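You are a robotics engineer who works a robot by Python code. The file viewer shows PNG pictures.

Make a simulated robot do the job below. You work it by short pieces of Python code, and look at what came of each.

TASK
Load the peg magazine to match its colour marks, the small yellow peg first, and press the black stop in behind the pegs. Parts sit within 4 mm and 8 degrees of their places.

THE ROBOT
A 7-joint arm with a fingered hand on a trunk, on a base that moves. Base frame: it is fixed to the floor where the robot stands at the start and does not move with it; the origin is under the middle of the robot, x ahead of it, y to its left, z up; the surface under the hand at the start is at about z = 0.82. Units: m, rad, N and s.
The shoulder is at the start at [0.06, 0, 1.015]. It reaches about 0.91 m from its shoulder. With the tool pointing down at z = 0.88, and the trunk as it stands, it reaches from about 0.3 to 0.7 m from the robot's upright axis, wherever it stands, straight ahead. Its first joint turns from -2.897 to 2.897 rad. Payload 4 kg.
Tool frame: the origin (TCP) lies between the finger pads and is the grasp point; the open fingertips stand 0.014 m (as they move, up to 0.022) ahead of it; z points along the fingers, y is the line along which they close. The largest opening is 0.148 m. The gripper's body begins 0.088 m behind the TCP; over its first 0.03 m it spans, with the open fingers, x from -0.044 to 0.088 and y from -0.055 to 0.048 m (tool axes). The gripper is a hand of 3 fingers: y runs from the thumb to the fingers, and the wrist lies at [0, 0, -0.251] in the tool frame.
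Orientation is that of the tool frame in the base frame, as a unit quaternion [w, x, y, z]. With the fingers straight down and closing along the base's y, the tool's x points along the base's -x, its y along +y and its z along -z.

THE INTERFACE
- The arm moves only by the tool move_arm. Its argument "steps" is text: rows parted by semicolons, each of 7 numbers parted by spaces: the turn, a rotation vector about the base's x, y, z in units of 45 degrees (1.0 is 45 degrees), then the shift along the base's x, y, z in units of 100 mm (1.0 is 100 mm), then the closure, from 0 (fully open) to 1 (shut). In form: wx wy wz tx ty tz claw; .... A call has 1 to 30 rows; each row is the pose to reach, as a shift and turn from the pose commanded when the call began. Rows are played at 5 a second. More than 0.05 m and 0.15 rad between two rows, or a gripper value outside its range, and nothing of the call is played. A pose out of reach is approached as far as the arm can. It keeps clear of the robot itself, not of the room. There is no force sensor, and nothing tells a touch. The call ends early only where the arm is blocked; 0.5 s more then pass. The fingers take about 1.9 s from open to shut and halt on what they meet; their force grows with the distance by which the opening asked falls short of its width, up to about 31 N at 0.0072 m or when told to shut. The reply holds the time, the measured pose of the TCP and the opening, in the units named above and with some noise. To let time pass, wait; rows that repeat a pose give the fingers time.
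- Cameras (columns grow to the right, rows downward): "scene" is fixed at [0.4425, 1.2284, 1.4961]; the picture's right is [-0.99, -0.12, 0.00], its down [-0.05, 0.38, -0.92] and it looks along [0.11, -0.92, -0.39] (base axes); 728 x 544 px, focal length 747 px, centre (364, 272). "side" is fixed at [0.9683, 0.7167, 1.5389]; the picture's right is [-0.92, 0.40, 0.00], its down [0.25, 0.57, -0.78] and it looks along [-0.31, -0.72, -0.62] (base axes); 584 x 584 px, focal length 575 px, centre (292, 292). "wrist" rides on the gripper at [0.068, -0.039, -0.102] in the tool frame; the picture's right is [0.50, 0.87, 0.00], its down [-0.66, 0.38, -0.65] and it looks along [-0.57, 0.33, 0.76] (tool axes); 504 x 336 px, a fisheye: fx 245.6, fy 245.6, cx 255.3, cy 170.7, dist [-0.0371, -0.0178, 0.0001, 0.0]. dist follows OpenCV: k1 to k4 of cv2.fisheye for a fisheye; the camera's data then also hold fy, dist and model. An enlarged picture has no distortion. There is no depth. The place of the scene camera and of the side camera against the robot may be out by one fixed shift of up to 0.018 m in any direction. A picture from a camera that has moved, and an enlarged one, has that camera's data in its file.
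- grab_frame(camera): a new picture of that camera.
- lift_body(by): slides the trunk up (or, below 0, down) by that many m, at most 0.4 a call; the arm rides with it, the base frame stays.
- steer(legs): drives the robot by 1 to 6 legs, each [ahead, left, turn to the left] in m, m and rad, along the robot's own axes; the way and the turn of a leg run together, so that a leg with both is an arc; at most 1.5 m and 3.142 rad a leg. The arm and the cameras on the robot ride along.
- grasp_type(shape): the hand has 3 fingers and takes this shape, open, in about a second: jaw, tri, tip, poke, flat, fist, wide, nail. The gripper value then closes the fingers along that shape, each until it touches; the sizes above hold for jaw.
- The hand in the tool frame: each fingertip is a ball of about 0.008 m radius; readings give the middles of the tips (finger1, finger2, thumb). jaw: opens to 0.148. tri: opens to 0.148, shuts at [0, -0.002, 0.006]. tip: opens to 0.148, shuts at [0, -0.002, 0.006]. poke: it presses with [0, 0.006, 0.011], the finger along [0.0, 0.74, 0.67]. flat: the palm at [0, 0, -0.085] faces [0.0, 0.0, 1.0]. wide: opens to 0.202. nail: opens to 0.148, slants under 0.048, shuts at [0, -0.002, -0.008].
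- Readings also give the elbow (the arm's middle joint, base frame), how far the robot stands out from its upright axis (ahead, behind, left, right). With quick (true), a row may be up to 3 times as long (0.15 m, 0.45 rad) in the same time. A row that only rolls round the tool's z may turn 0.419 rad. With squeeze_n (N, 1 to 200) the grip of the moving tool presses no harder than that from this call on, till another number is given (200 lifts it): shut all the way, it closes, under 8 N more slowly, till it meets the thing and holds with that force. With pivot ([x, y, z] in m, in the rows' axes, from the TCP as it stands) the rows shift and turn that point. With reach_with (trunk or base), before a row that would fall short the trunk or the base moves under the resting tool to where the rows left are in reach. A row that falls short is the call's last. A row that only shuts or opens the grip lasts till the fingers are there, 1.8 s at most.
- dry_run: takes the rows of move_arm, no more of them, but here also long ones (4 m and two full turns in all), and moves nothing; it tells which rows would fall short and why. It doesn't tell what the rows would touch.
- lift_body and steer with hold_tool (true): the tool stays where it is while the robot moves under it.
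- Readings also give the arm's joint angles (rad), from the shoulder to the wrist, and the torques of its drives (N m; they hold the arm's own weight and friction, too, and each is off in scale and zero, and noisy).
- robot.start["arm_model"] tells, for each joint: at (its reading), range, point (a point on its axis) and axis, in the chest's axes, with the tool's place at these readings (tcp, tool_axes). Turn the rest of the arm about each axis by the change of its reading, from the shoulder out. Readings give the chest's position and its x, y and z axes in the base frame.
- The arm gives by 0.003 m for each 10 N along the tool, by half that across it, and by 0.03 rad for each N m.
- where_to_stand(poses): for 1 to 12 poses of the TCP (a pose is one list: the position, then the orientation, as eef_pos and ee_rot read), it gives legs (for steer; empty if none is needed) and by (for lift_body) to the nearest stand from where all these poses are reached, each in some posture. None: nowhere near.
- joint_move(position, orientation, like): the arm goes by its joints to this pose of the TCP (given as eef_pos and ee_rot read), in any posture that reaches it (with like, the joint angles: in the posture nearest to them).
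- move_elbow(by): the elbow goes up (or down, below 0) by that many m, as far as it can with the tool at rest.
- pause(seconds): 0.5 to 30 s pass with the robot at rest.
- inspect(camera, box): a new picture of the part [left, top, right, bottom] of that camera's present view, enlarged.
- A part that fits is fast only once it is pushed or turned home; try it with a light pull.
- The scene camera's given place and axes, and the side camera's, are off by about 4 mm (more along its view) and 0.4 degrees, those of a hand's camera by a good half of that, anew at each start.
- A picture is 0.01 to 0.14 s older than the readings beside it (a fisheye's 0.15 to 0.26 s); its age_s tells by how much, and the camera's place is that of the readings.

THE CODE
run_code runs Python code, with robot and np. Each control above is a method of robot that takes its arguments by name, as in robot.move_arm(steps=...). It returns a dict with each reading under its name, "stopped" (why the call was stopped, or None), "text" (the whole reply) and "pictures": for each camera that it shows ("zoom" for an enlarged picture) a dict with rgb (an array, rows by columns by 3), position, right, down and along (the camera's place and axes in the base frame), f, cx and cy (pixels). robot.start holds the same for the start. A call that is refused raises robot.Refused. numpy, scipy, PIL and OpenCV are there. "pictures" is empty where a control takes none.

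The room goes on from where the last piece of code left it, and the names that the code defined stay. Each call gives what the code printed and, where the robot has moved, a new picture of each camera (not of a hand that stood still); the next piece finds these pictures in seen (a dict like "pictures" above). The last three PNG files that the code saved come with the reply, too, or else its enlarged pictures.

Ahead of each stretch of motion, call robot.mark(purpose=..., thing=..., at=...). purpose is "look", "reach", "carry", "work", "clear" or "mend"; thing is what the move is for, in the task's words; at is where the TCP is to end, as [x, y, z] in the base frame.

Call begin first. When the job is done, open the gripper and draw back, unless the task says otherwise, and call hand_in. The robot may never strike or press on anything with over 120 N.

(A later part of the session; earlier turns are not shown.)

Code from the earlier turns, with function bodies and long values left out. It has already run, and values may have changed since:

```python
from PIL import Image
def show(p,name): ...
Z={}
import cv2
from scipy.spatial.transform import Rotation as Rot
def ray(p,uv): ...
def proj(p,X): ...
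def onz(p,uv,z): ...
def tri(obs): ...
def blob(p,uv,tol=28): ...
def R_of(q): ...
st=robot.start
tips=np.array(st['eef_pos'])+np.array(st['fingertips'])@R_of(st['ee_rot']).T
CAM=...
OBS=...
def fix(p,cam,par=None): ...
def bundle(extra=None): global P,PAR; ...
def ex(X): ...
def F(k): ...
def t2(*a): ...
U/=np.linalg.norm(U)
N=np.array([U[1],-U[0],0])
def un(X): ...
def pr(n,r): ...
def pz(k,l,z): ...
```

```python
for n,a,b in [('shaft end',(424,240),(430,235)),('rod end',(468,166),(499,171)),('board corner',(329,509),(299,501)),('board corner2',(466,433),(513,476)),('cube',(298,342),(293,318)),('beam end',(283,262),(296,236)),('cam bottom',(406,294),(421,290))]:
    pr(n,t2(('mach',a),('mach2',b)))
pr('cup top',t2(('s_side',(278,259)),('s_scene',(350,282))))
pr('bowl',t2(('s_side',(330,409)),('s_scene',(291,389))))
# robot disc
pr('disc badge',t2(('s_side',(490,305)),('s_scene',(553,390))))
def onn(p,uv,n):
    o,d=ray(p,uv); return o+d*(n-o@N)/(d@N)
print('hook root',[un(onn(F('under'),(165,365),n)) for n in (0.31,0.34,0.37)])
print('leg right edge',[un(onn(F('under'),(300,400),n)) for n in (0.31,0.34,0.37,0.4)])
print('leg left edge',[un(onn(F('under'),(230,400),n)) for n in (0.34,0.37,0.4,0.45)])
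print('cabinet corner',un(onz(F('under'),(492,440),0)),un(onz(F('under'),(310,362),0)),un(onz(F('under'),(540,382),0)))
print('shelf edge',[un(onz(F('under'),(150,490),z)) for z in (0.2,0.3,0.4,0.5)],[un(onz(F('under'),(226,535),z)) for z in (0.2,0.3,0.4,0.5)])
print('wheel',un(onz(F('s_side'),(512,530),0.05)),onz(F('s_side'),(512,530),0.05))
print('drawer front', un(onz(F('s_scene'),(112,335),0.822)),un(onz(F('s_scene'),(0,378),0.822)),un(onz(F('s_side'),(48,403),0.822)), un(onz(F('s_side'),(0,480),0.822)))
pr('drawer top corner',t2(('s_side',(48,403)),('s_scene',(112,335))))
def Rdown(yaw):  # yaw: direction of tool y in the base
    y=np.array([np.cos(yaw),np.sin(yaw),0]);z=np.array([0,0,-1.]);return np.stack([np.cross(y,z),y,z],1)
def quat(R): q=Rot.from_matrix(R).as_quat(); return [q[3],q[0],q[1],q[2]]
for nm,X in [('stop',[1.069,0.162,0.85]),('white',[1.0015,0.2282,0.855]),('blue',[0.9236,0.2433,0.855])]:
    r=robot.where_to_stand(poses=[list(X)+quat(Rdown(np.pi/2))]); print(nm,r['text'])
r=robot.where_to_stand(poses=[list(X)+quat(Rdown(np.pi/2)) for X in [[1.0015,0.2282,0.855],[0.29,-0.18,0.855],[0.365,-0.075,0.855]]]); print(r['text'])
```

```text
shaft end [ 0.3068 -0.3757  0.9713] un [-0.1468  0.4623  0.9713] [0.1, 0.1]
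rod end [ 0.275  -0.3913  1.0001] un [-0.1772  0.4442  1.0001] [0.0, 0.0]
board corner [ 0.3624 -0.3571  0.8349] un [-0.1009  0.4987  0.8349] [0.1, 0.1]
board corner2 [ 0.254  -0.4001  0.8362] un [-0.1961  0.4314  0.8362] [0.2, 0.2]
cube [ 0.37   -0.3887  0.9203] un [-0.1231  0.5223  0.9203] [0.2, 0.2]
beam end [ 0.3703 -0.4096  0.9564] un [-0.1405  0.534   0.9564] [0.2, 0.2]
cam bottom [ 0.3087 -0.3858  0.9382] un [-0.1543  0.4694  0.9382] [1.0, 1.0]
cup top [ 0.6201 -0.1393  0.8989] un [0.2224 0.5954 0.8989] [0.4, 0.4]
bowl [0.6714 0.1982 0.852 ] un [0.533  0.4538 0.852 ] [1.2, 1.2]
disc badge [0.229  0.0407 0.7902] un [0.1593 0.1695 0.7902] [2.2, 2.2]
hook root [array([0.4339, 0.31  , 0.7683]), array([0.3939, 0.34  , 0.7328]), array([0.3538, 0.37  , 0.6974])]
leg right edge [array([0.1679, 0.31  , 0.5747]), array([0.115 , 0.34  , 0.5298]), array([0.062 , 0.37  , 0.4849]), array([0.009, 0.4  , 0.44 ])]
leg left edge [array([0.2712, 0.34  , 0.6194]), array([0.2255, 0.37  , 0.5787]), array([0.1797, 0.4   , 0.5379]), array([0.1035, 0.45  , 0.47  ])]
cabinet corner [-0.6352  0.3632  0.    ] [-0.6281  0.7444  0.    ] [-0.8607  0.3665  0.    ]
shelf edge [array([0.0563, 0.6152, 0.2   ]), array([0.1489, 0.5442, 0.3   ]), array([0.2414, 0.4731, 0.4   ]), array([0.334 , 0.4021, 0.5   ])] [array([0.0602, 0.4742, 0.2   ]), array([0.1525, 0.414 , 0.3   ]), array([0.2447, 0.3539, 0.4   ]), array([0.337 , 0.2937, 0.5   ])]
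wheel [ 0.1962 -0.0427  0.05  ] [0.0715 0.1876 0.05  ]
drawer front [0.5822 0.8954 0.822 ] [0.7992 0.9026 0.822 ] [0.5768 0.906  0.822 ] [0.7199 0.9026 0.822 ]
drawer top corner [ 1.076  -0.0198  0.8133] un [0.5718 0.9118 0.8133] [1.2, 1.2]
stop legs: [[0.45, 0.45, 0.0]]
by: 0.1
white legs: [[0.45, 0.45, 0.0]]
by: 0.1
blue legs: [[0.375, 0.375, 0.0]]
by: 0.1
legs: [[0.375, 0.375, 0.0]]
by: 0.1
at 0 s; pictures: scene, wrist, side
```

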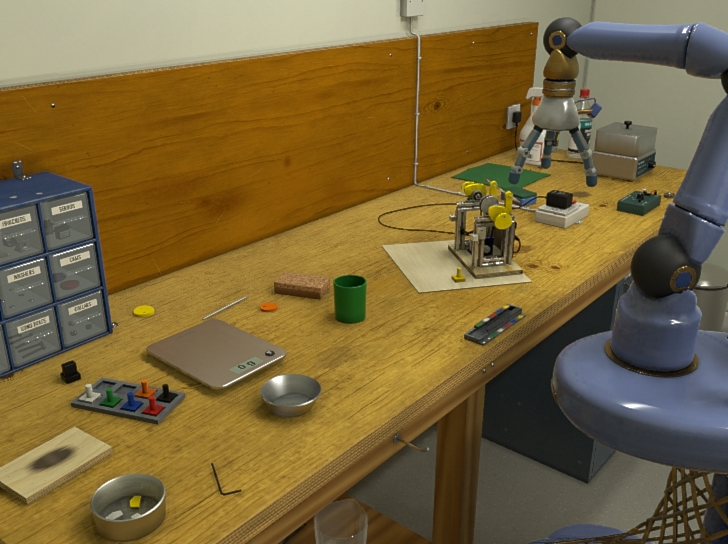

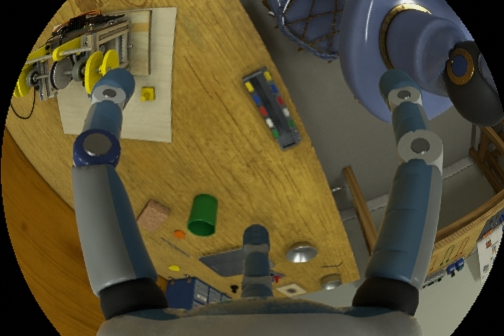

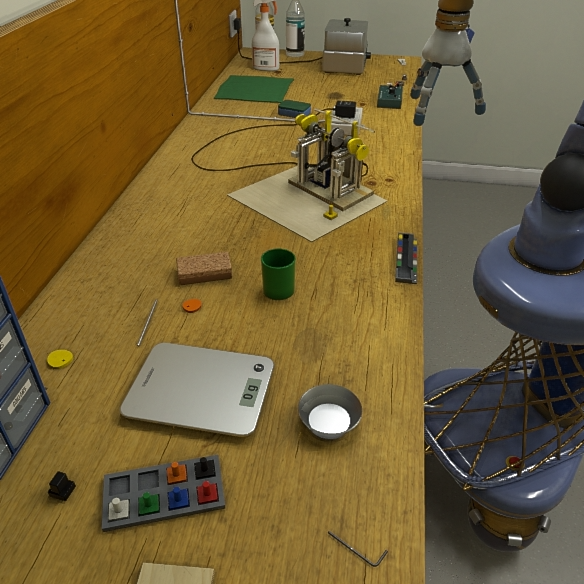

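```python
for n,c,b in [('basew','wrist',[255,0,385,110]),('bases','side',[415,350,584,560]),('shelf','scene',[280,400,500,544])]:
    r=robot.inspect(camera=c,box=b); Z[n]=r['pictures']['zoom']; CAM[n]=c; show(Z[n],n+'.png')
```

```text
at 0 s; pictures: basew.png, bases.png, shelf.png
```

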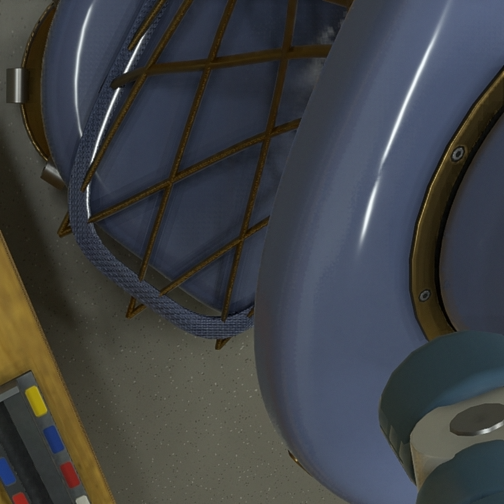

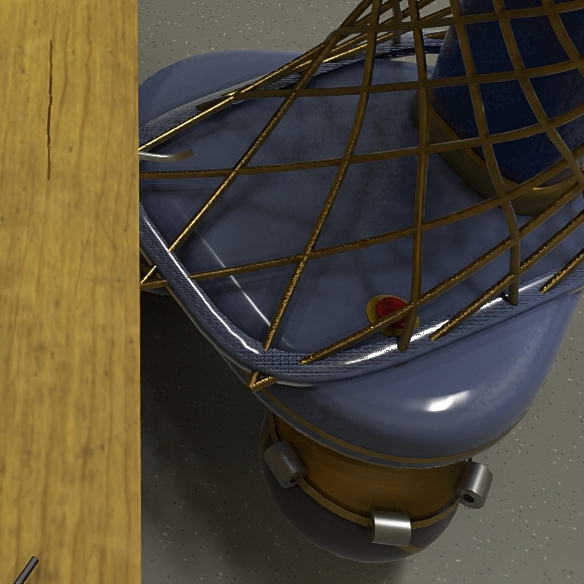

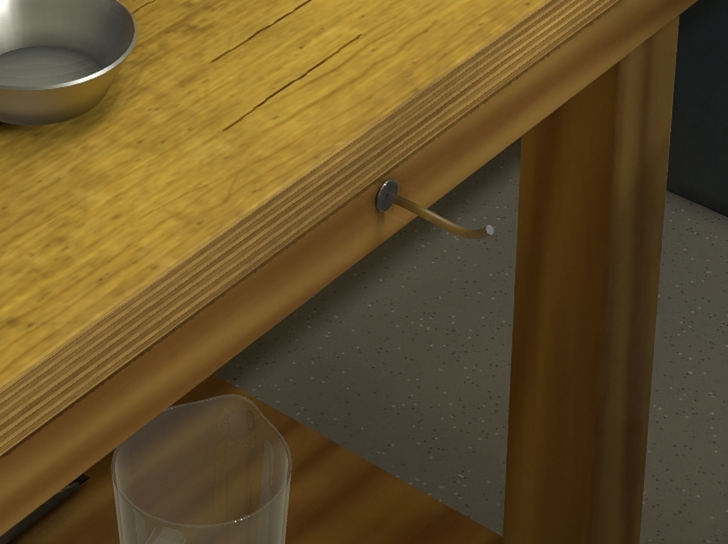

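```python
pr('hook tip',t2(('bases',(190,153)),('shelf',(490,230))))
pr('wire tip a',t2(('bases',(252,388)),('basew',(218,348))))
pr('wire tip b',t2(('bases',(140,285)),('basew',(128,316))))
pr('wire tip a/b',t2(('bases',(252,388)),('basew',(128,316))))
pr('wire tip c',t2(('bases',(198,107)),('basew',(112,82))))
pr('badge',t2(('base',(440,165)),('basew',(293,458))))
for z in (0.25,0.3,0.35): print(z,onz(F('bases'),(252,388),z),onz(F('bases'),(140,285),z),[onz(F('basew'),uv,z) for uv in [(218,348),(128,316),(60,235)]])
AM=robot.start['arm_model']
Q0=np.array(AM['at']);AP=np.array(AM['point']);AA=np.array(AM['axis']);AA/=np.linalg.norm(AA,axis=1)[:,None];RNG=np.array(AM['range'])
def fk(q):
    R=np.eye(3);t=np.zeros(3);pts=[]
    for i in range(7):
        pts.append(R@AP[i]+t)
        Ri=Rot.from_rotvec(AA[i]*(q[i]-Q0[i])).as_matrix()
        t=t+R@(AP[i]-Ri@AP[i]);R=R@Ri
    return R@np.array(AM['tcp'])+t,R@np.array(AM['tool_axes']).T,np.array(pts)
for q4 in [0.035,0.2,0.4,0.6,0.8,1.0]:
    q=Q0.copy();q[3]=q4;p,R,pts=fk(q);print(q4,np.linalg.norm(pts[5]-pts[1]))
print(fk(np.zeros(7)))
```

```text
hook tip [0.4454 0.1968 0.7542] un [0.4083 0.2653 0.7542] [0.5, 0.5]
wire tip a [0.2374 0.129  0.2638] un [0.2378 0.1283 0.2638] [2.0, 2.0]
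wire tip b [ 0.2681 -0.0033  0.2641] un [0.1438 0.2262 0.2641] [1.4, 1.4]
wire tip a/b [0.236  0.0577 0.1839] un [0.1774 0.1661 0.1839] [57.6, 57.6]
wire tip c [ 0.0923 -0.1621  0.274 ] un [-0.0853  0.1659  0.274 ] [0.8, 0.8]
badge [0.2252 0.027  0.7711] un [0.1457 0.1738 0.7711] [8.6, 8.6]
0.25 [0.2279 0.1238 0.25  ] [ 0.2593 -0.0103  0.25  ] [array([0.2399, 0.1332, 0.25  ]), array([ 0.2706, -0.0004,  0.25  ]), array([ 0.2398, -0.1313,  0.25  ])]
0.3 [0.256  0.1463 0.3   ] [0.2862 0.0175 0.3   ] [array([0.2364, 0.113 , 0.3   ]), array([ 0.2655, -0.0137,  0.3   ]), array([ 0.2363, -0.1378,  0.3   ])]
0.35 [0.2842 0.1688 0.35  ] [0.3131 0.0452 0.35  ] [array([0.2328, 0.0929, 0.35  ]), array([ 0.2604, -0.027 ,  0.35  ]), array([ 0.2328, -0.1443,  0.35  ])]
0.035 0.6611586039262923
0.2 0.6639784962962788
0.4 0.6613440551894155
0.6 0.6521042965929902
0.8 0.6363516545933408
1.0 0.6142437335031548
(array([ 0.0599, -0.    ,  0.9109]), array([[-0.    , -1.    ,  0.    ],
       [ 1.    , -0.    ,  0.0001],
       [-0.0001,  0.    ,  1.    ]]), array([[ 0.06  ,  0.    , -0.1617],
       [ 0.0601, -0.    ,  0.0002],
       [ 0.0601, -0.0001,  0.1012],
       [ 0.0965, -0.0001,  0.3368],
       [ 0.06  , -0.    ,  0.4402],
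       [ 0.06  , -0.0001,  0.6602],
       [ 0.06  , -0.0001,  0.7302]]))
at 0 s; pictures: none, as the robot has not moved
```

```python
from scipy.spatial.transform import Slerp
CMD={'p':np.array(st['eef_pos'],float),'R':R_of(st['ee_rot']),'c':0.0}
LAST=st
def yawof(R): return np.degrees(np.arctan2(R[1,1],R[0,1]))
def RD(deg): return Rdown(np.radians(deg))
def rows_of(poses):
    out=[]
    for p,R,c in poses:
        w=Rot.from_matrix(R@CMD['R'].T).as_rotvec()/(np.pi/4); t=(np.asarray(p)-CMD['p'])*10
        out.append(' '.join('%.5f'%x for x in list(w)+list(t)+[min(1,max(0,c))]))
    return '; '.join(out)
def path(wps,vmax=0.04,wmax=0.12,smooth=0.25,cmax=0.11,nmin=2):
    """wps: (p,R,c[,step]); blended path, eased at both ends"""
    W=[(CMD['p'],CMD['R'],CMD['c'])]+[(np.array(w[0],float),w[1],w[2]) for w in wps]
    d=[]
    for a,b,w in zip(W[:-1],W[1:],wps):
        v=w[3] if len(w)>3 else vmax
        d.append(max(np.linalg.norm(b[0]-a[0])/v,Rot.from_matrix(b[1]@a[1].T).magnitude()/wmax,abs(b[2]-a[2])/cmax,1e-3))
    s=np.concatenate([[0],np.cumsum(d)])
    V=np.array([list(w[0])+list(Rot.from_matrix(w[1]@CMD['R'].T).as_rotvec())+[w[2]] for w in W])
    k=smooth*4   # half window in rows
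    n=max(nmin,int(np.ceil(s[-1]+2*k)))
    out=[]
    for t in np.linspace(-k,s[-1]+k,n+1)[1:]:
        tt=t+np.linspace(-k,k,21)
        v=np.array([np.interp(tt,s,V[:,j]).mean() for j in range(7)])
        out.append((v[:3],Rot.from_rotvec(v[3:6]).as_matrix()@CMD['R'],v[6]))
    return out
def brief(r):
    R=R_of(r['ee_rot'])
    print('t',r['time_s'],'stopped',r['stopped'],'pos',np.array(r['eef_pos']),'un',un(np.array(r['eef_pos'])),'err mm',(np.array(r['eef_pos'])-CMD['p'])*1000,'yaw %.2f'%yawof(R),'z',R[:,2],'w',r['grip_width'])
    print(' tips',r['fingertips'],'\n q',r['joint angles'],'tau',r['joint torques'],'chest',r['chest position'],'robot',r['robot x, y, heading'])
def play(poses,**kw):
    global LAST
    for i in range(0,len(poses),30):
        part=poses[i:i+30]
        r=robot.move_arm(steps=rows_of(part),**kw); LAST=r
        CMD['p'],CMD['R'],CMD['c']=np.array(part[-1][0]),part[-1][1],part[-1][2]
        if r['stopped']: print(r['text']); break
    brief(r); return r
def dry(poses):
    r=robot.dry_run(steps=rows_of(poses[:30])); print(len(poses),r['text']); return r
YP=np.array([0.4005,-0.3483,0.8542])
tgt=np.array([0.408,-0.335,0.985])
pp=path([([0.385,-0.305,1.07],RD(12),0.7),(tgt,RD(-5),0.8)],wmax=0.135)
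dry(pp)
robot.mark(purpose='reach',thing='small yellow peg',at=[0.4005,-0.3483,0.856])
r=play(pp)
```

```text
15 every row is in reach
fingertips at the last pose, as now bent (base frame): [[0.455, -0.268, 0.979], [0.442, -0.41, 0.979], [0.326, -0.328, 0.979]]
t 3.5 stopped None pos [ 0.4072 -0.3357  0.984 ] un [-0.0584  0.5245  0.984 ] err mm [-0.8 -0.7 -1. ] yaw -5.11 z [ 0.0015  0.0013 -1.    ] w 0.0287
 tips [[0.0109, 0.0075, 0.0007], [-0.0121, 0.0076, 0.0014], [0.0, -0.0147, 0.0029]] 
 q [0.049, 0.635, -1.1, 1.51, 0.574, 1.351, -1.105] tau [-0.56, -13.27, -3.43, -5.1, -0.07, 0.06, -0.03] chest [0.0, 0.0016, 1.0147] robot [-0.0013, -0.0011, -0.003]
at 4 s; pictures: scene, wrist, side
```

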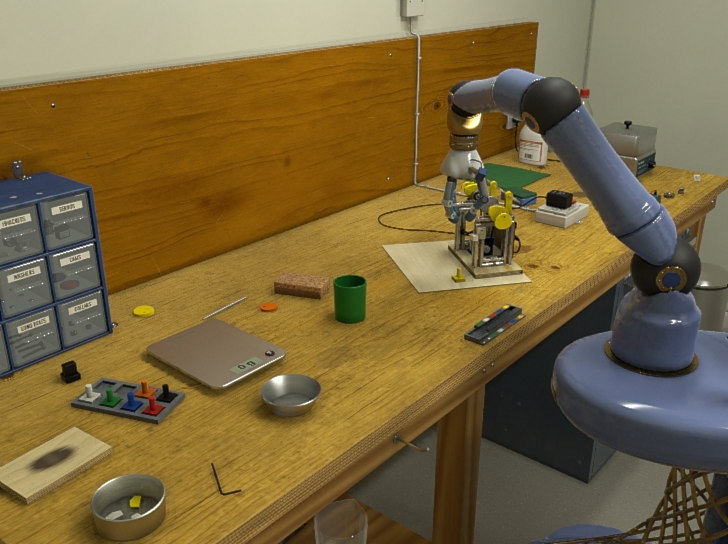

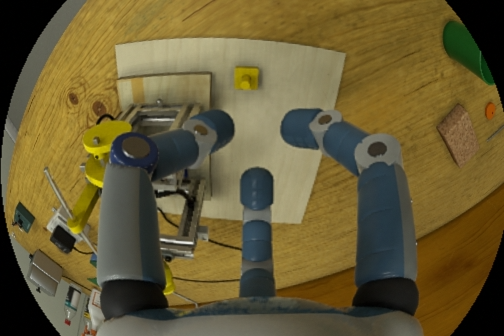

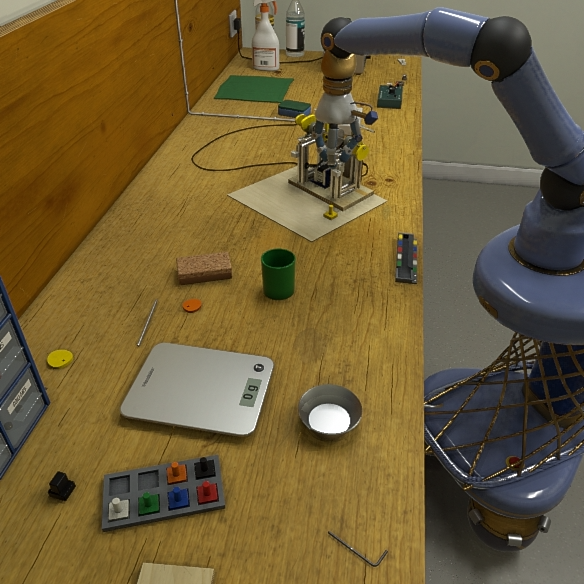

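```python
def snap(n,c,b,save=True):
    r=robot.inspect(camera=c,box=b); Z[n]=r['pictures']['zoom']; CAM[n]=c
    if save: show(Z[n],n+'.png')
    return r
r=robot.grab_frame(camera='wrist'); print(r['text'])
Z['w1']=r['pictures']['wrist'];CAM['w1']='wrist'
r=snap('w1z','wrist',[185,45,335,215])
r=snap('h3','side',[295,85,395,185])
r=snap('h4','scene',[420,150,530,240])
print(r['text'])
```

```text
taken
6.04 times; it has an f, cx and cy of its own
at 4 s; pictures: w1z.png, h3.png, h4.png
```

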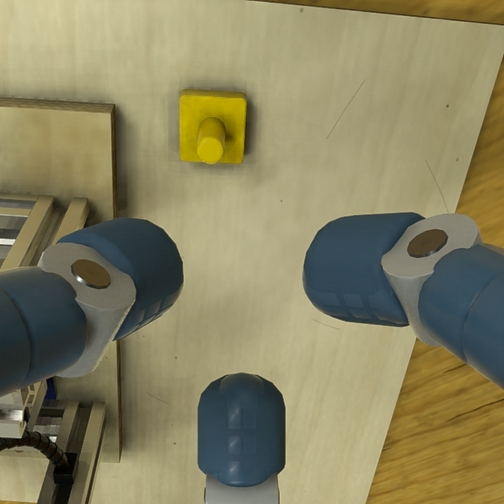

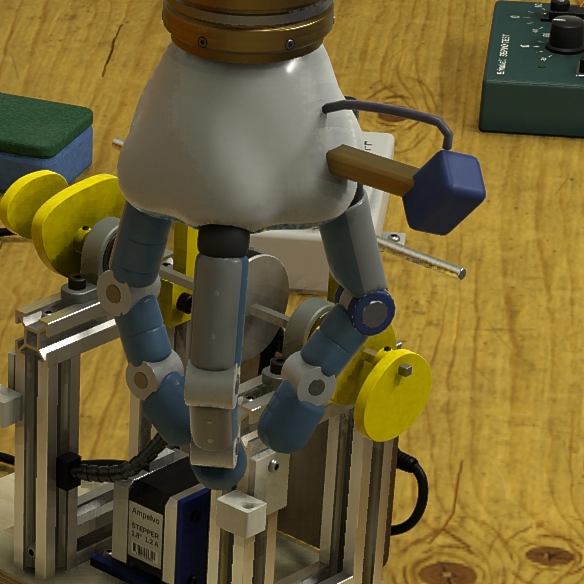

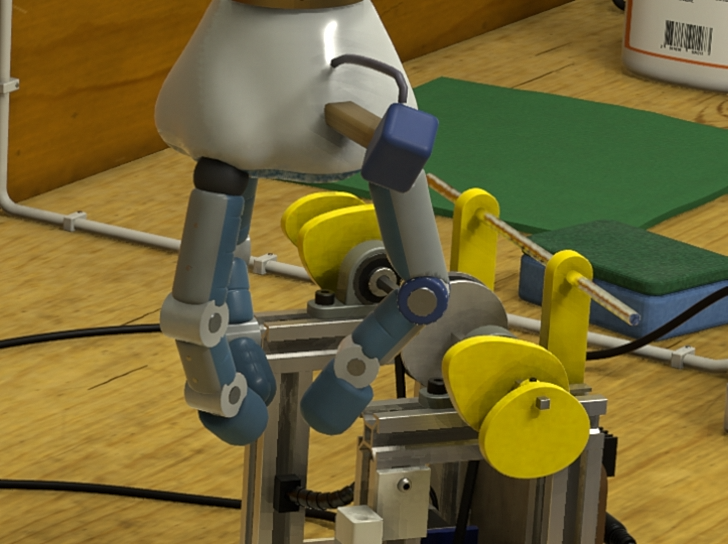

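```python
def tipsw(r): return np.array(r['eef_pos'])+np.array(r['fingertips'])@R_of(r['ee_rot']).T
def overlay(n,pts=None,lines=None,rad=None,name=None,scale=1,gamma=1.0):
    p=F(n); im=(255*(np.asarray(Z[n]['rgb'])/255.)**gamma).astype(np.uint8)
    im=cv2.resize(im,None,fx=scale,fy=scale,interpolation=cv2.INTER_CUBIC)
    S=16
    def c(u): return tuple(int(round(((x+0.5)*scale-0.5)*S)) for x in u)
    if pts is not None:
        for X in pts:
            u=proj(p,X)[0]; rr=2 if rad is None else scale*rad*p['f']/((X-p['position'])@p['along'])
            cv2.circle(im,c(u),int(rr*S),(255,0,0),1,cv2.LINE_AA,4)
    for L in lines or []:
        col=(255,0,0)
        if isinstance(L,tuple): L,col=L
        u=proj(p,np.array(L))
        for a,b in zip(u[:-1],u[1:]): cv2.line(im,c(a),c(b),col,1,cv2.LINE_AA,4)
    Image.fromarray(im).save((name or n)+'.png')
tw=tipsw(LAST)
for n in ['w1z','h3','h4']: overlay(n,list(tw)+[YP,np.array(LAST['eef_pos'])],rad=0.008,scale=1.5)
print(proj(F('w1z'),YP),blob(Z['w1z'],(210,150),14),Z['w1z']['f'])
print(tri([(F('w1z'),(210,150)),(F('yelw'),(249,318)),(F('yel'),(301,253)),(F('yel2'),(354,231))]))
```

```text
[[206.8188 142.7426]] (array([208.8558, 149.262 ]), np.int32(416)) 639.0
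(array([ 0.4012, -0.3492,  0.8541]), [np.float64(1.7), np.float64(0.8), np.float64(0.7), np.float64(0.4)])
at 4 s; pictures: w1z.png, h3.png, h4.png
```

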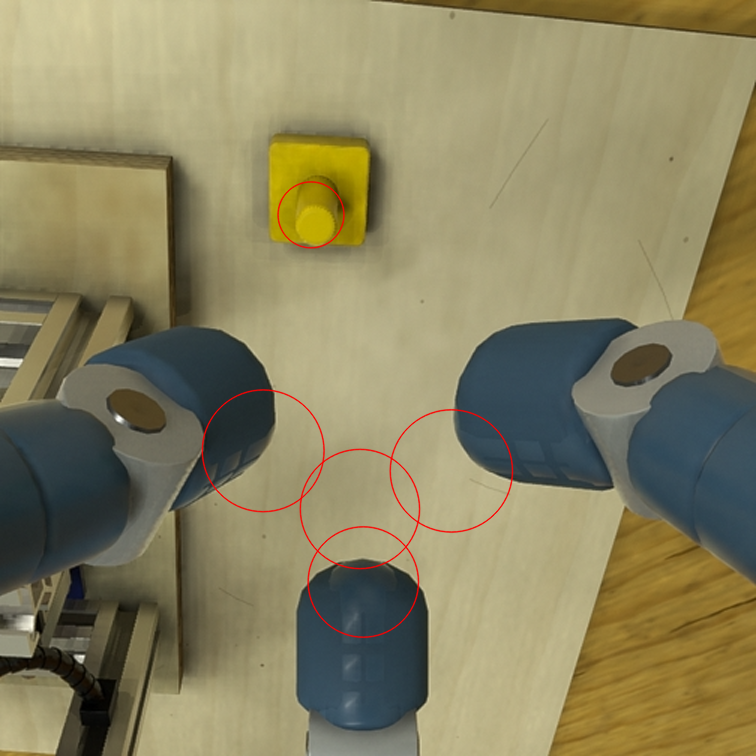

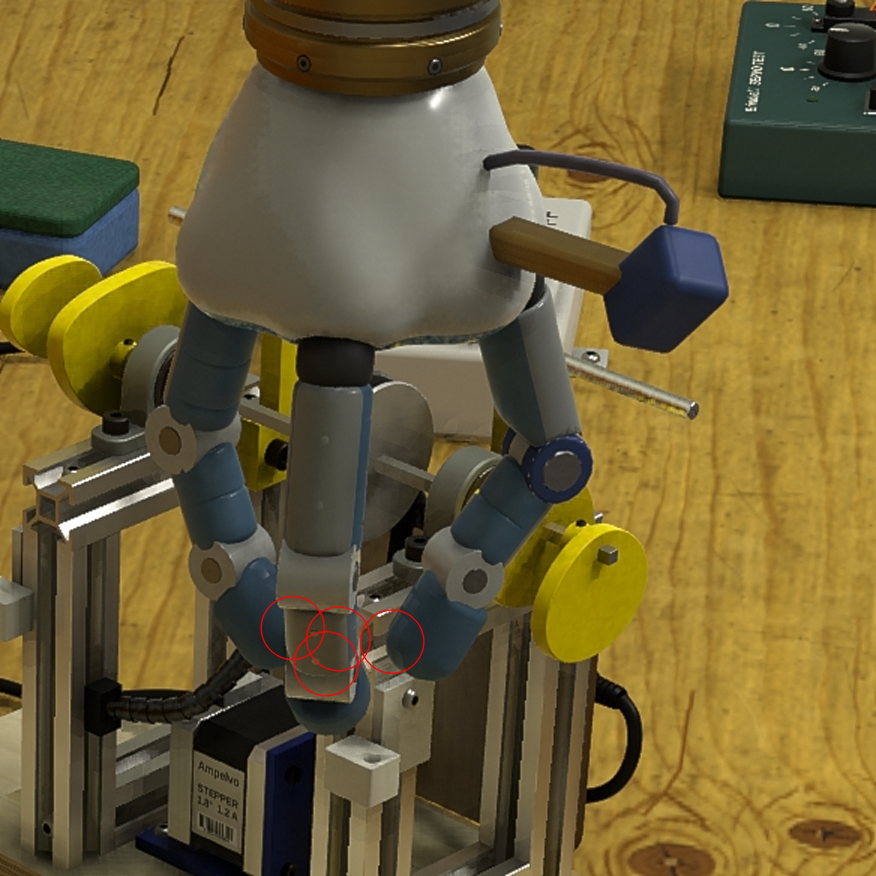

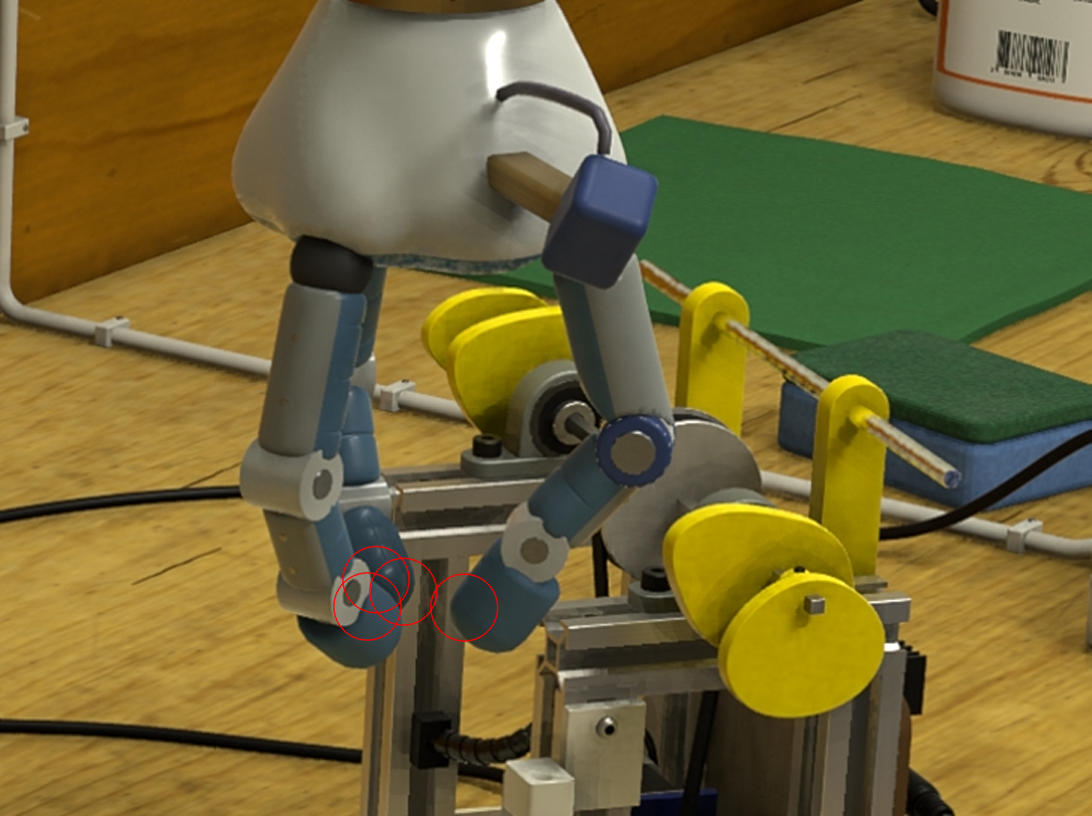

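```python
overlay('s_wrist',list(tips),rad=0.008,scale=2.5)
overlay('h1',list(tips),rad=0.008,scale=1.5)
overlay('h2',list(tips),rad=0.008,scale=1.5)
print(LAST['text'])
```

```text
time_s: 3.5
eef_pos: [0.4072, -0.3357, 0.984]
ee_rot: [0.0, 0.738, 0.675, 0.001]
grip_width: 0.0287
shape: jaw
fingertips: [[0.0109, 0.0075, 0.0007], [-0.0121, 0.0076, 0.0014], [0.0, -0.0147, 0.0029]]
joint angles: [0.049, 0.635, -1.1, 1.51, 0.574, 1.351, -1.105]
joint torques: [-0.56, -13.27, -3.43, -5.1, -0.07, 0.06, -0.03]
elbow: [0.2712, -0.042, 1.2769]
joints allow a turn about the tool's z of: [4.538, -2.094]
trunk travel left (down, up): [-0.45, 0.14]
robot x, y, heading: [-0.0013, -0.0011, -0.003]
stands out: [0.457, 0.34, 0.324, 0.394]
chest position: [0.0, 0.0016, 1.0147]
chest axes: [[1.0, 0.0, 0.0002], [0.0, 1.0, 0.0], [-0.0002, 0.0, 1.0]]
at 4 s; pictures: s_wrist.png, h1.png, h2.png
```

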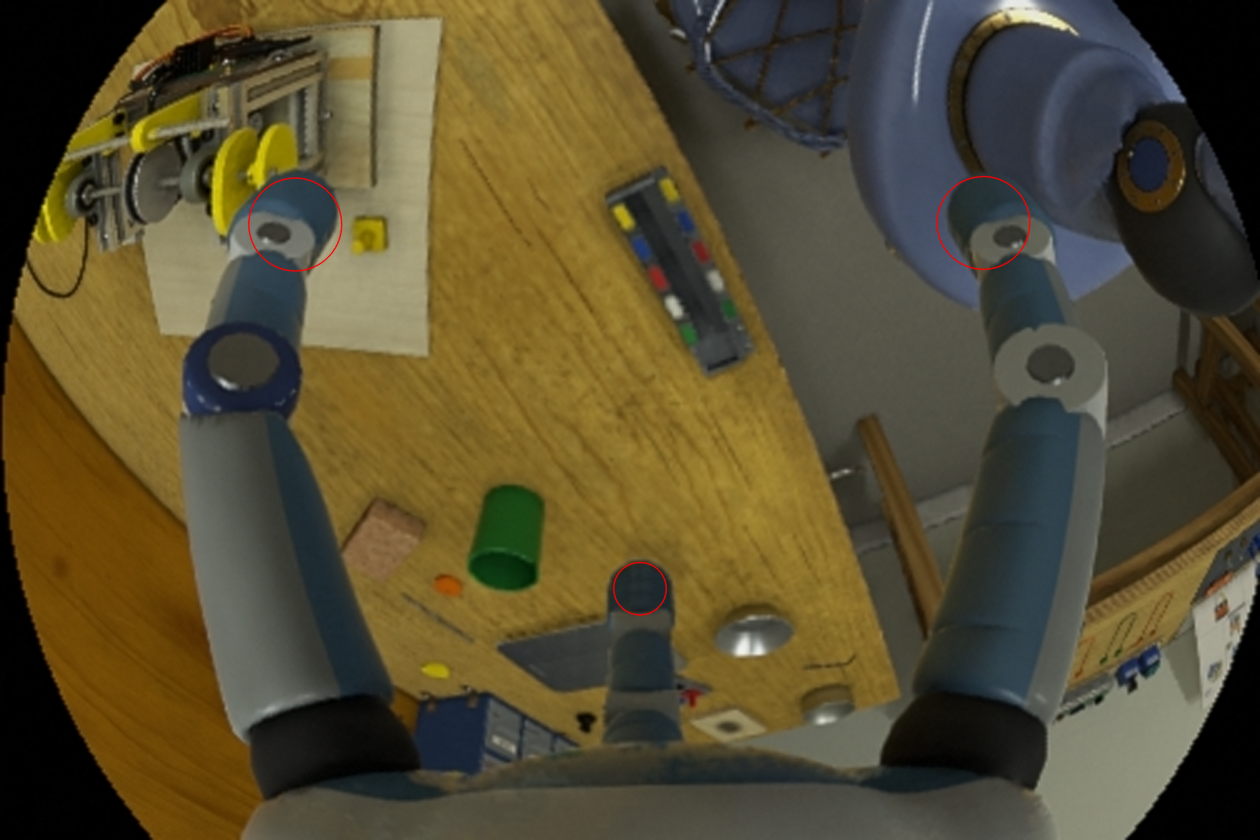

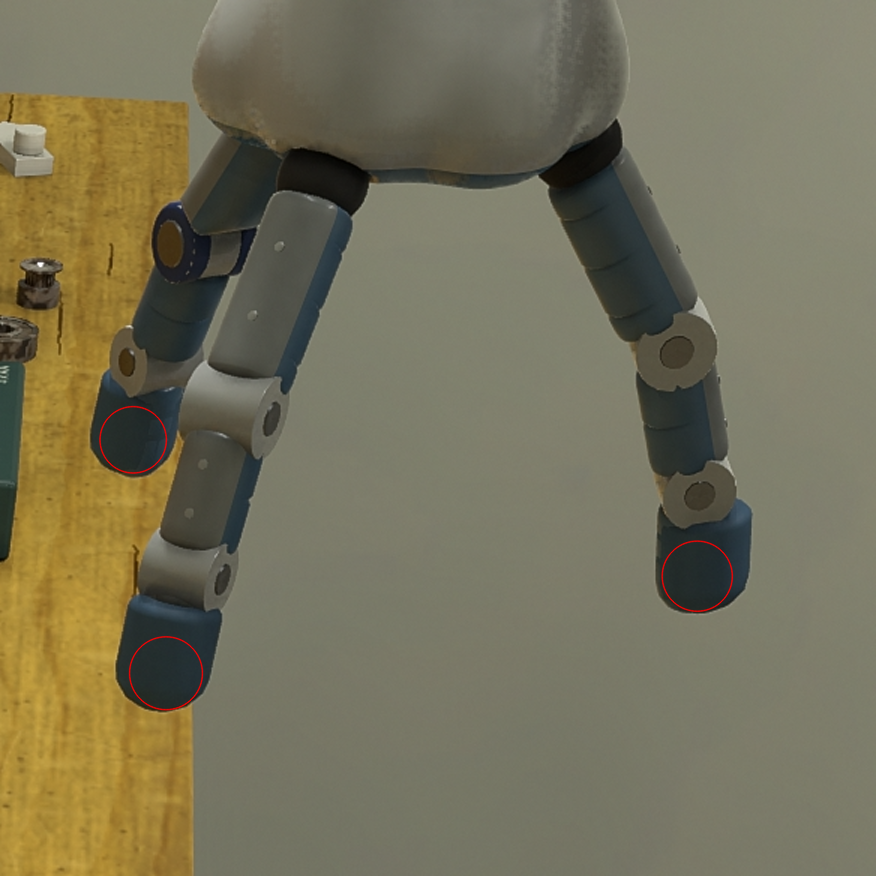

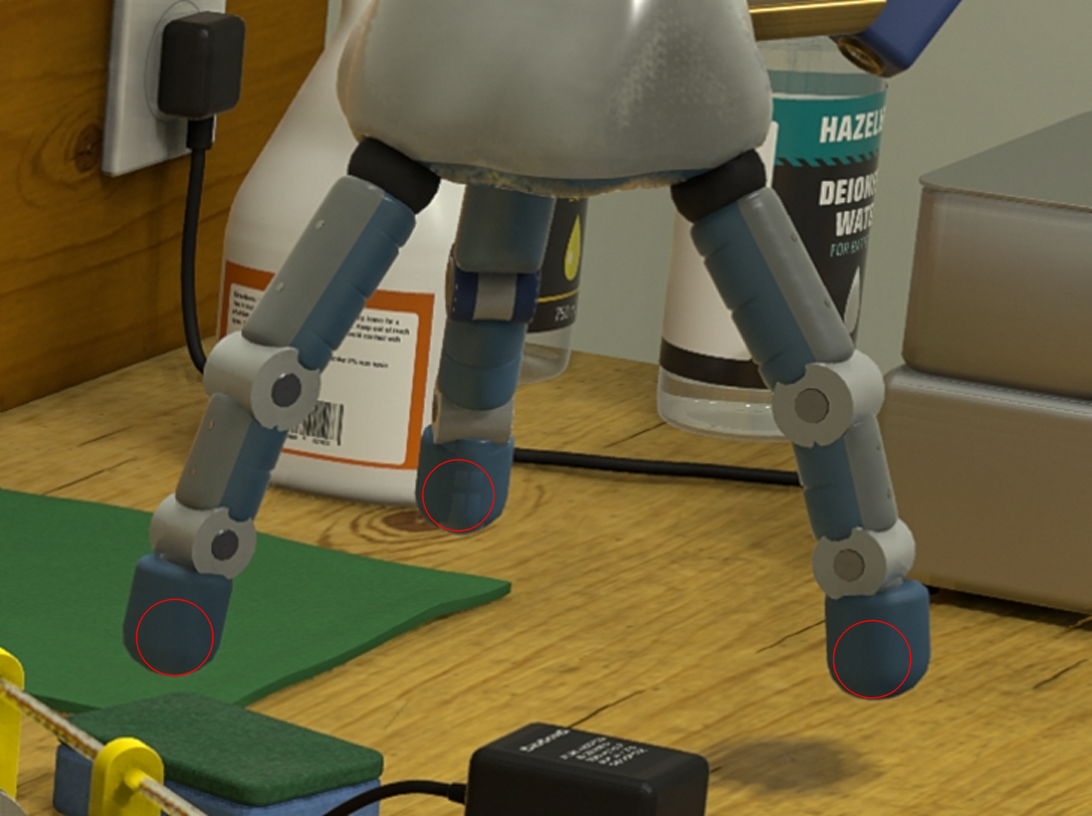

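```python
r=robot.dry_run(steps='0 0 0 0 0 0 0.8'); print(r['text'], r.keys())
print(tw)
r=robot.grab_frame(camera='wrist'); print({k:v for k,v in r.items() if k!='pictures'}); print({k:v for k,v in r['pictures']['wrist'].items() if k!='rgb'})
Rm=R_of(LAST['ee_rot']);pm=np.array(LAST['eef_pos'])
def tool(X,r=None):
    r=r or LAST; return (np.array(X)-np.array(r['eef_pos']))@R_of(r['ee_rot'])
X,e=t2(('w1z',(150,265)),('h3',(285,425)),('h4',(330,405)));print('thumb',tool(X),e)
X,e=t2(('w1z',(338,268)),('h3',(217,460)),('h4',(238,415)));print('f1',tool(X),e)
X,e=t2(('w1z',(241,410)),('h3',(172,420)),('h4',(250,380)));print('f2',tool(X),e)
X,e=t2(('h3',(371,314)),('h4',(421,300)));print('thumb knuckle cap',tool(X),e)
```

```text
every row is in reach
fingertips at the last pose, as now bent (base frame): [[0.416, -0.325, 0.984], [0.414, -0.348, 0.984], [0.393, -0.334, 0.982]] dict_keys(['stopped', 'text', 'every row is in reach', 'fingertips at the last pose, as now bent (base frame)', 'pictures'])
[[ 0.4156 -0.3255  0.9833]
 [ 0.4137 -0.3484  0.9826]
 [ 0.3926 -0.3344  0.9811]]
{'stopped': None, 'text': 'taken', 'taken': ''}
{'position': array([ 0.3744, -0.2652,  1.0861]), 'right': array([0.9077, 0.4196, 0.0012]), 'down': array([ 0.3172, -0.6878,  0.6529]), 'along': array([ 0.2747, -0.5923, -0.7574]), 'f': 245.6, 'cx': 255.3, 'cy': 170.7, 'fy': 245.6, 'dist': array([-0.0371, -0.0178,  0.0001,  0.    ]), 'model': 'fisheye', 'age_s': 0.186}
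thumb [ 0.0057 -0.0224  0.0007] [np.float64(0.3), np.float64(0.4), np.float64(0.1)]
f1 [0.021  0.0097 0.0027] [np.float64(1.2), np.float64(1.5), np.float64(1.3)]
f2 [-0.0211  0.0113  0.004 ] [np.float64(1.2), np.float64(2.4), np.float64(3.3)]
thumb knuckle cap [ 0.0096 -0.0521 -0.0415] [np.float64(0.1), np.float64(0.1)]
at 4 s; pictures: scene, wrist, side
```

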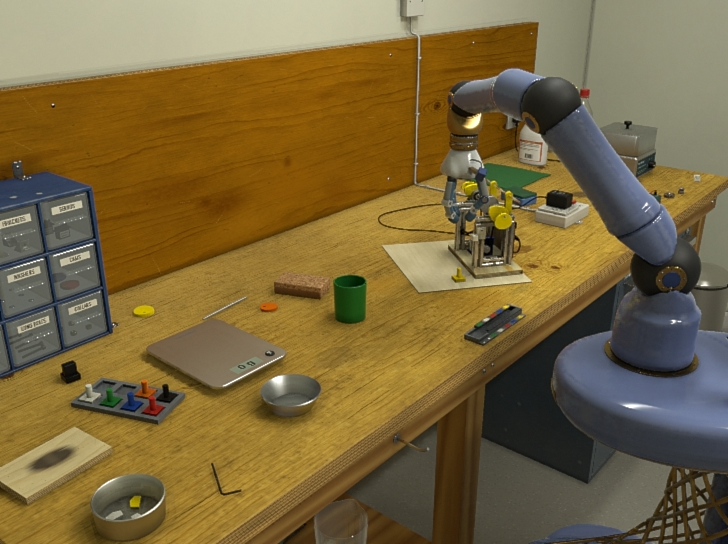

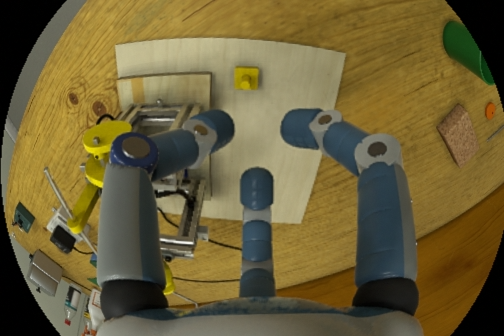

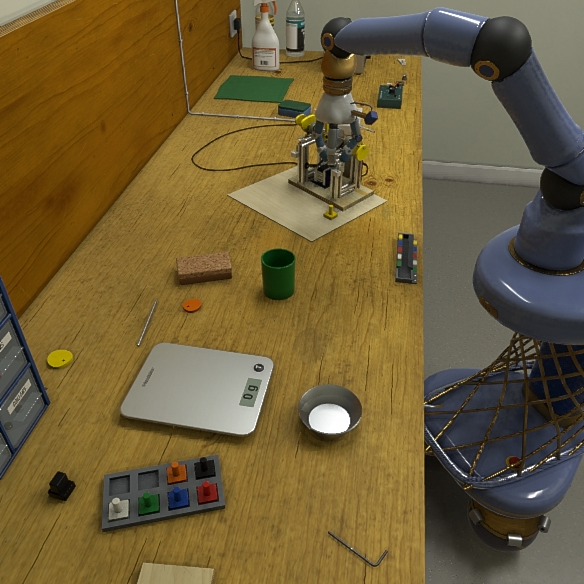

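```python
OBS+=[('w1z','yel',(209.3,149.8),1.5)]
OBS+=[('w1z','board',(113,108),2),('yelw','board',(265,176),2.5),('yel','board',(420,266),2.5),('yel2','board',(518,293),2.5)]
sd=bundle(ex)
for n in ['yel','board','m0','m4','m5','m9','blue']: print(n,P[n],sd[n])
pz('w1z',[(179,97),(247,99),(243,164),(179,161)],P['yel'][2]-0.020)
```

```text
cost 7.583803603429308 171
[-0.0107 -0.005   0.0041  0.0002  0.0018 -0.0017 -0.0012  0.0047  0.     -0.0001 -0.0026  0.0007  0.0012 -0.0009 -0.0022 -0.0012  0.0007 -0.001
 -0.0014 -0.0007 -0.0021]
yel [ 0.4017 -0.3503  0.8533] [0.0007 0.0006 0.0017]
board [ 0.3636 -0.3588  0.8361] [0.0006 0.0007 0.0018]
m0 [ 0.3049 -0.1924  0.8373] [0.0006 0.0008 0.0015]
m4 [ 0.3616 -0.1051  0.8373] [0.0008 0.0012 0.0015]
m5 [ 0.2761 -0.1737  0.8251] [0.0006 0.0009 0.0015]
m9 [ 0.3332 -0.0866  0.825 ] [0.0008 0.0012 0.0015]
blue [0.9261 0.2443 0.8524] [0.0031 0.0038 0.0024]
w1z z 0.8332876304820547 centre [ 0.402  -0.3509  0.8333] len [25.8089 25.2473 25.9294 24.742 ] ang [23.282  21.8139 22.1577 21.5162]
at 4 s; pictures: none, as the robot has not moved
```

```python
g=np.array([0.4022,-0.3500,0.8535])
pp=path([([0.405,-0.344,0.92],RD(-5),0.8),(g+[0,0,0.03],RD(-5),0.8,0.025),(g,RD(-5),0.8,0.012)])
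r=play(pp)
snap('w2z','wrist',[200,100,315,215]);snap('h5','side',[295,165,365,235]);snap('h6','scene',[420,235,500,295])
```

```text
t 5.4 stopped None pos [ 0.4033 -0.3509  0.8523] un [-0.0733  0.5295  0.8523] err mm [ 1.1 -0.9 -1.2] yaw -5.11 z [ 0.  0. -1.] w 0.0297
 tips [[0.0196, 0.011, 0.0066], [-0.0194, 0.011, 0.0068], [-0.0004, -0.0232, 0.0056]] 
 q [0.157, 0.798, -0.946, 1.663, 0.724, 1.07, -1.239] tau [-0.12, -15.48, -3.71, -4.28, 0.01, 0.06, -0.01] chest [0.0003, 0.0016, 1.015] robot [-0.0013, -0.0011, -0.003]
at 5 s; pictures: scene, wrist, side, w2z.png, h5.png, h6.png
```

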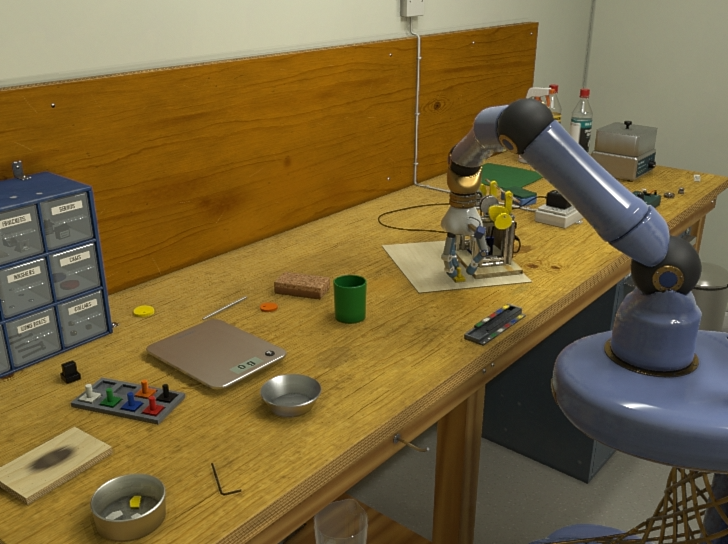

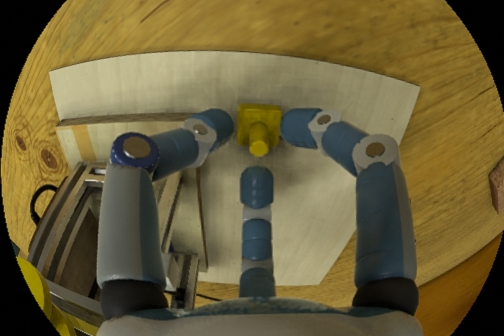

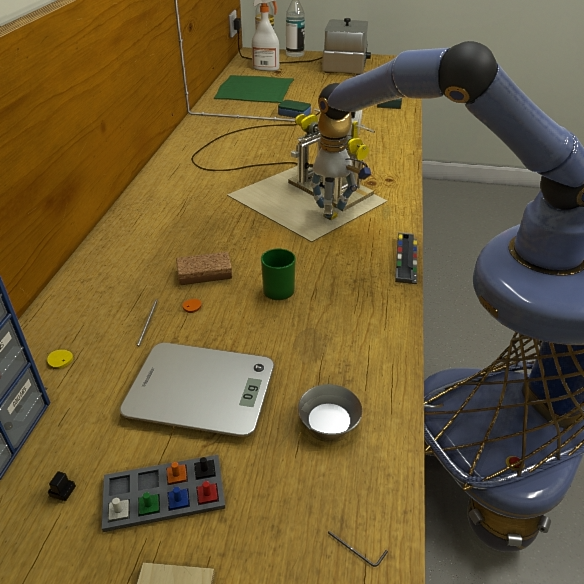

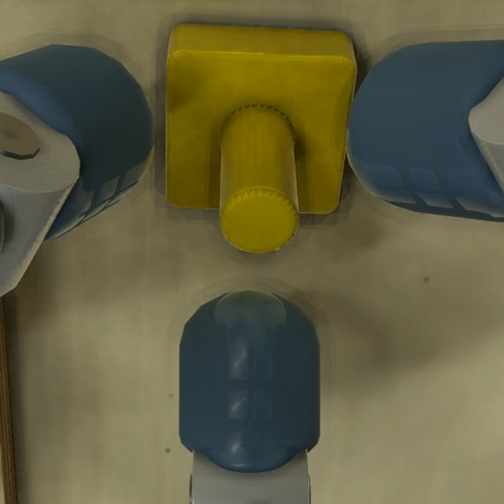

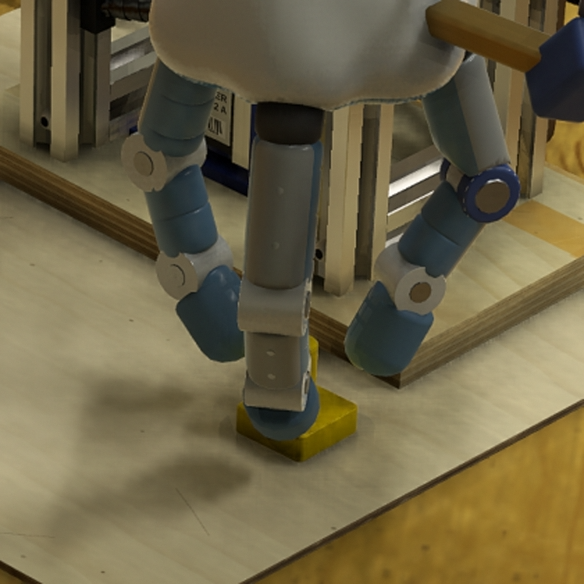

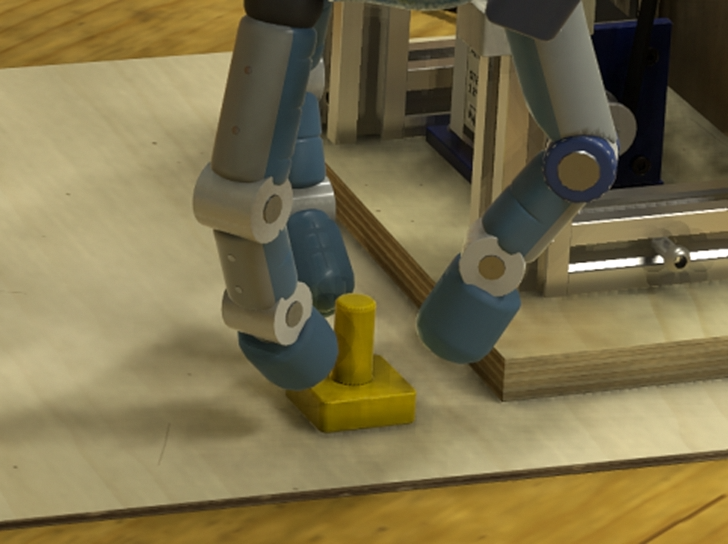

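```python
OBS+=[('w2z','yel',(259,223),3),('h6','yel',(355,303),2)]
sd=bundle(ex)
for n in ['yel','m0','m4','m5','m9']: print(n,P[n],sd[n])
print('stem top in tool',tool(P['yel']))
pz('w2z',[(167,52),(357,57),(341,215),(167,207)],P['yel'][2]-0.020)
tw=tipsw(LAST)
for n in ['w2z','h6']: overlay(n,list(tw),rad=0.008,scale=1.5)
```

```text
cost 17.712972643125454 175
[-0.0068  0.0053  0.0081  0.001   0.002  -0.0054 -0.0032  0.0053 -0.0023 -0.0014 -0.0024  0.0001  0.0002 -0.0015 -0.0051 -0.0014  0.0027 -0.0026
  0.0025  0.0021  0.0009]
yel [ 0.403  -0.3506  0.8495] [0.0007 0.0006 0.0014]
m0 [ 0.3051 -0.1909  0.8343] [0.0006 0.0007 0.0013]
m4 [ 0.3623 -0.1026  0.8343] [0.0008 0.001  0.0013]
m5 [ 0.276  -0.1719  0.8221] [0.0006 0.0008 0.0013]
m9 [ 0.3336 -0.0839  0.8221] [0.0008 0.0011 0.0013]
stem top in tool [ 0.0003 -0.0003  0.0028]
w2z z 0.8294774395253854 centre [ 0.4028 -0.3488  0.8295] len [25.8967 26.2753 26.6267 25.537 ] ang [23.2504 23.8237 21.6558 22.2253]
at 5 s; pictures: w2z.png, h6.png
```

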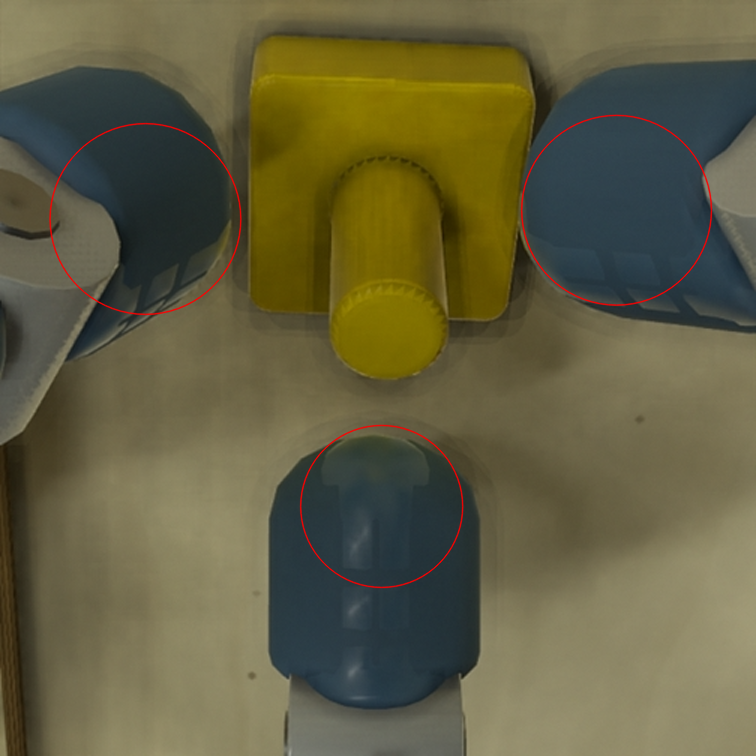

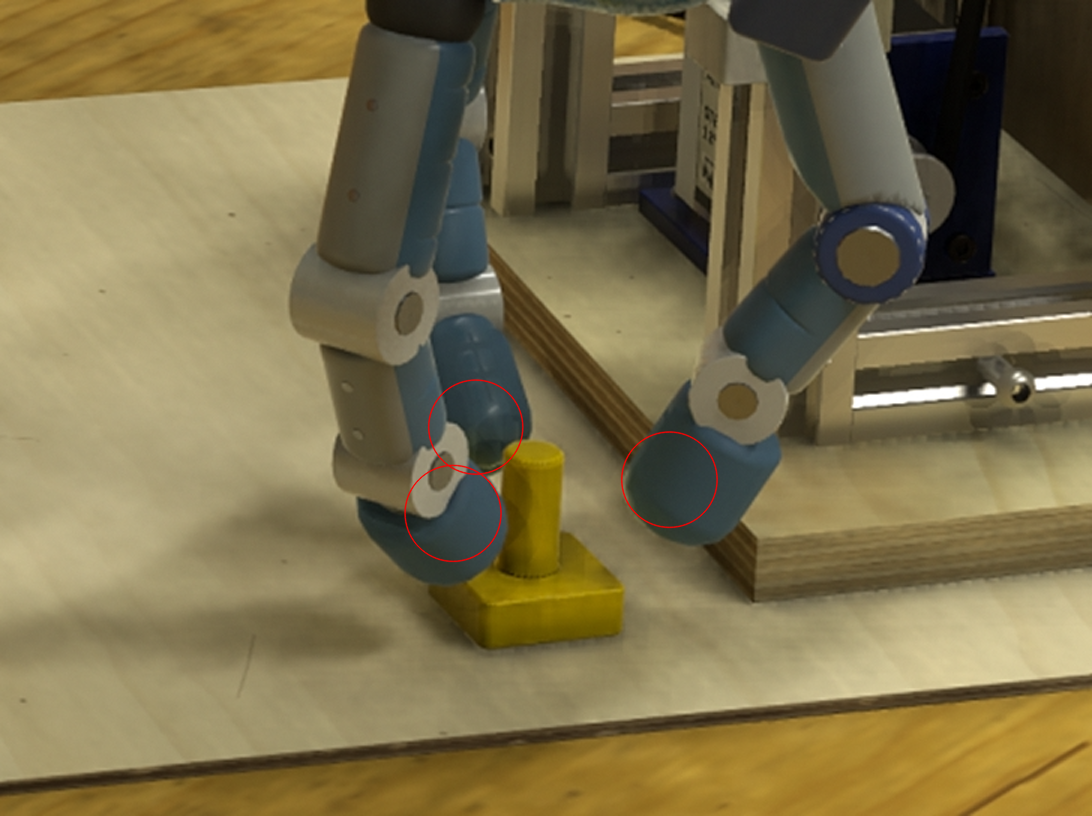

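```python
g2=CMD['p']+[0,0,-0.0025]
r=play([(g2,RD(-5),0.85),(g2,RD(-5),0.9),(g2,RD(-5),0.94),(g2,RD(-5),1.0),(g2,RD(-5),1.0)],squeeze_n=25)
snap('w3z','wrist',[215,90,300,175]);snap('h7','side',[295,165,365,235]);snap('h8','scene',[420,235,500,295])
```

```text
t 7.2 stopped None pos [ 0.4033 -0.3516  0.8504] un [-0.0739  0.5299  0.8504] err mm [ 1.1 -1.6 -0.6] yaw -5.11 z [ 0.  0. -1.] w 0.0134
 tips [[0.0064, 0.0052, 0.0031], [-0.0088, 0.0067, 0.0044], [0.0001, -0.0102, 0.0043]] 
 q [0.159, 0.799, -0.942, 1.665, 0.726, 1.065, -1.241] tau [0.0, -15.14, -3.92, -4.66, -0.04, 0.09, 0.05] chest [0.0003, 0.0016, 1.015] robot [-0.0013, -0.0011, -0.003]
at 7 s; pictures: scene, wrist, side, w3z.png, h7.png, h8.png
```

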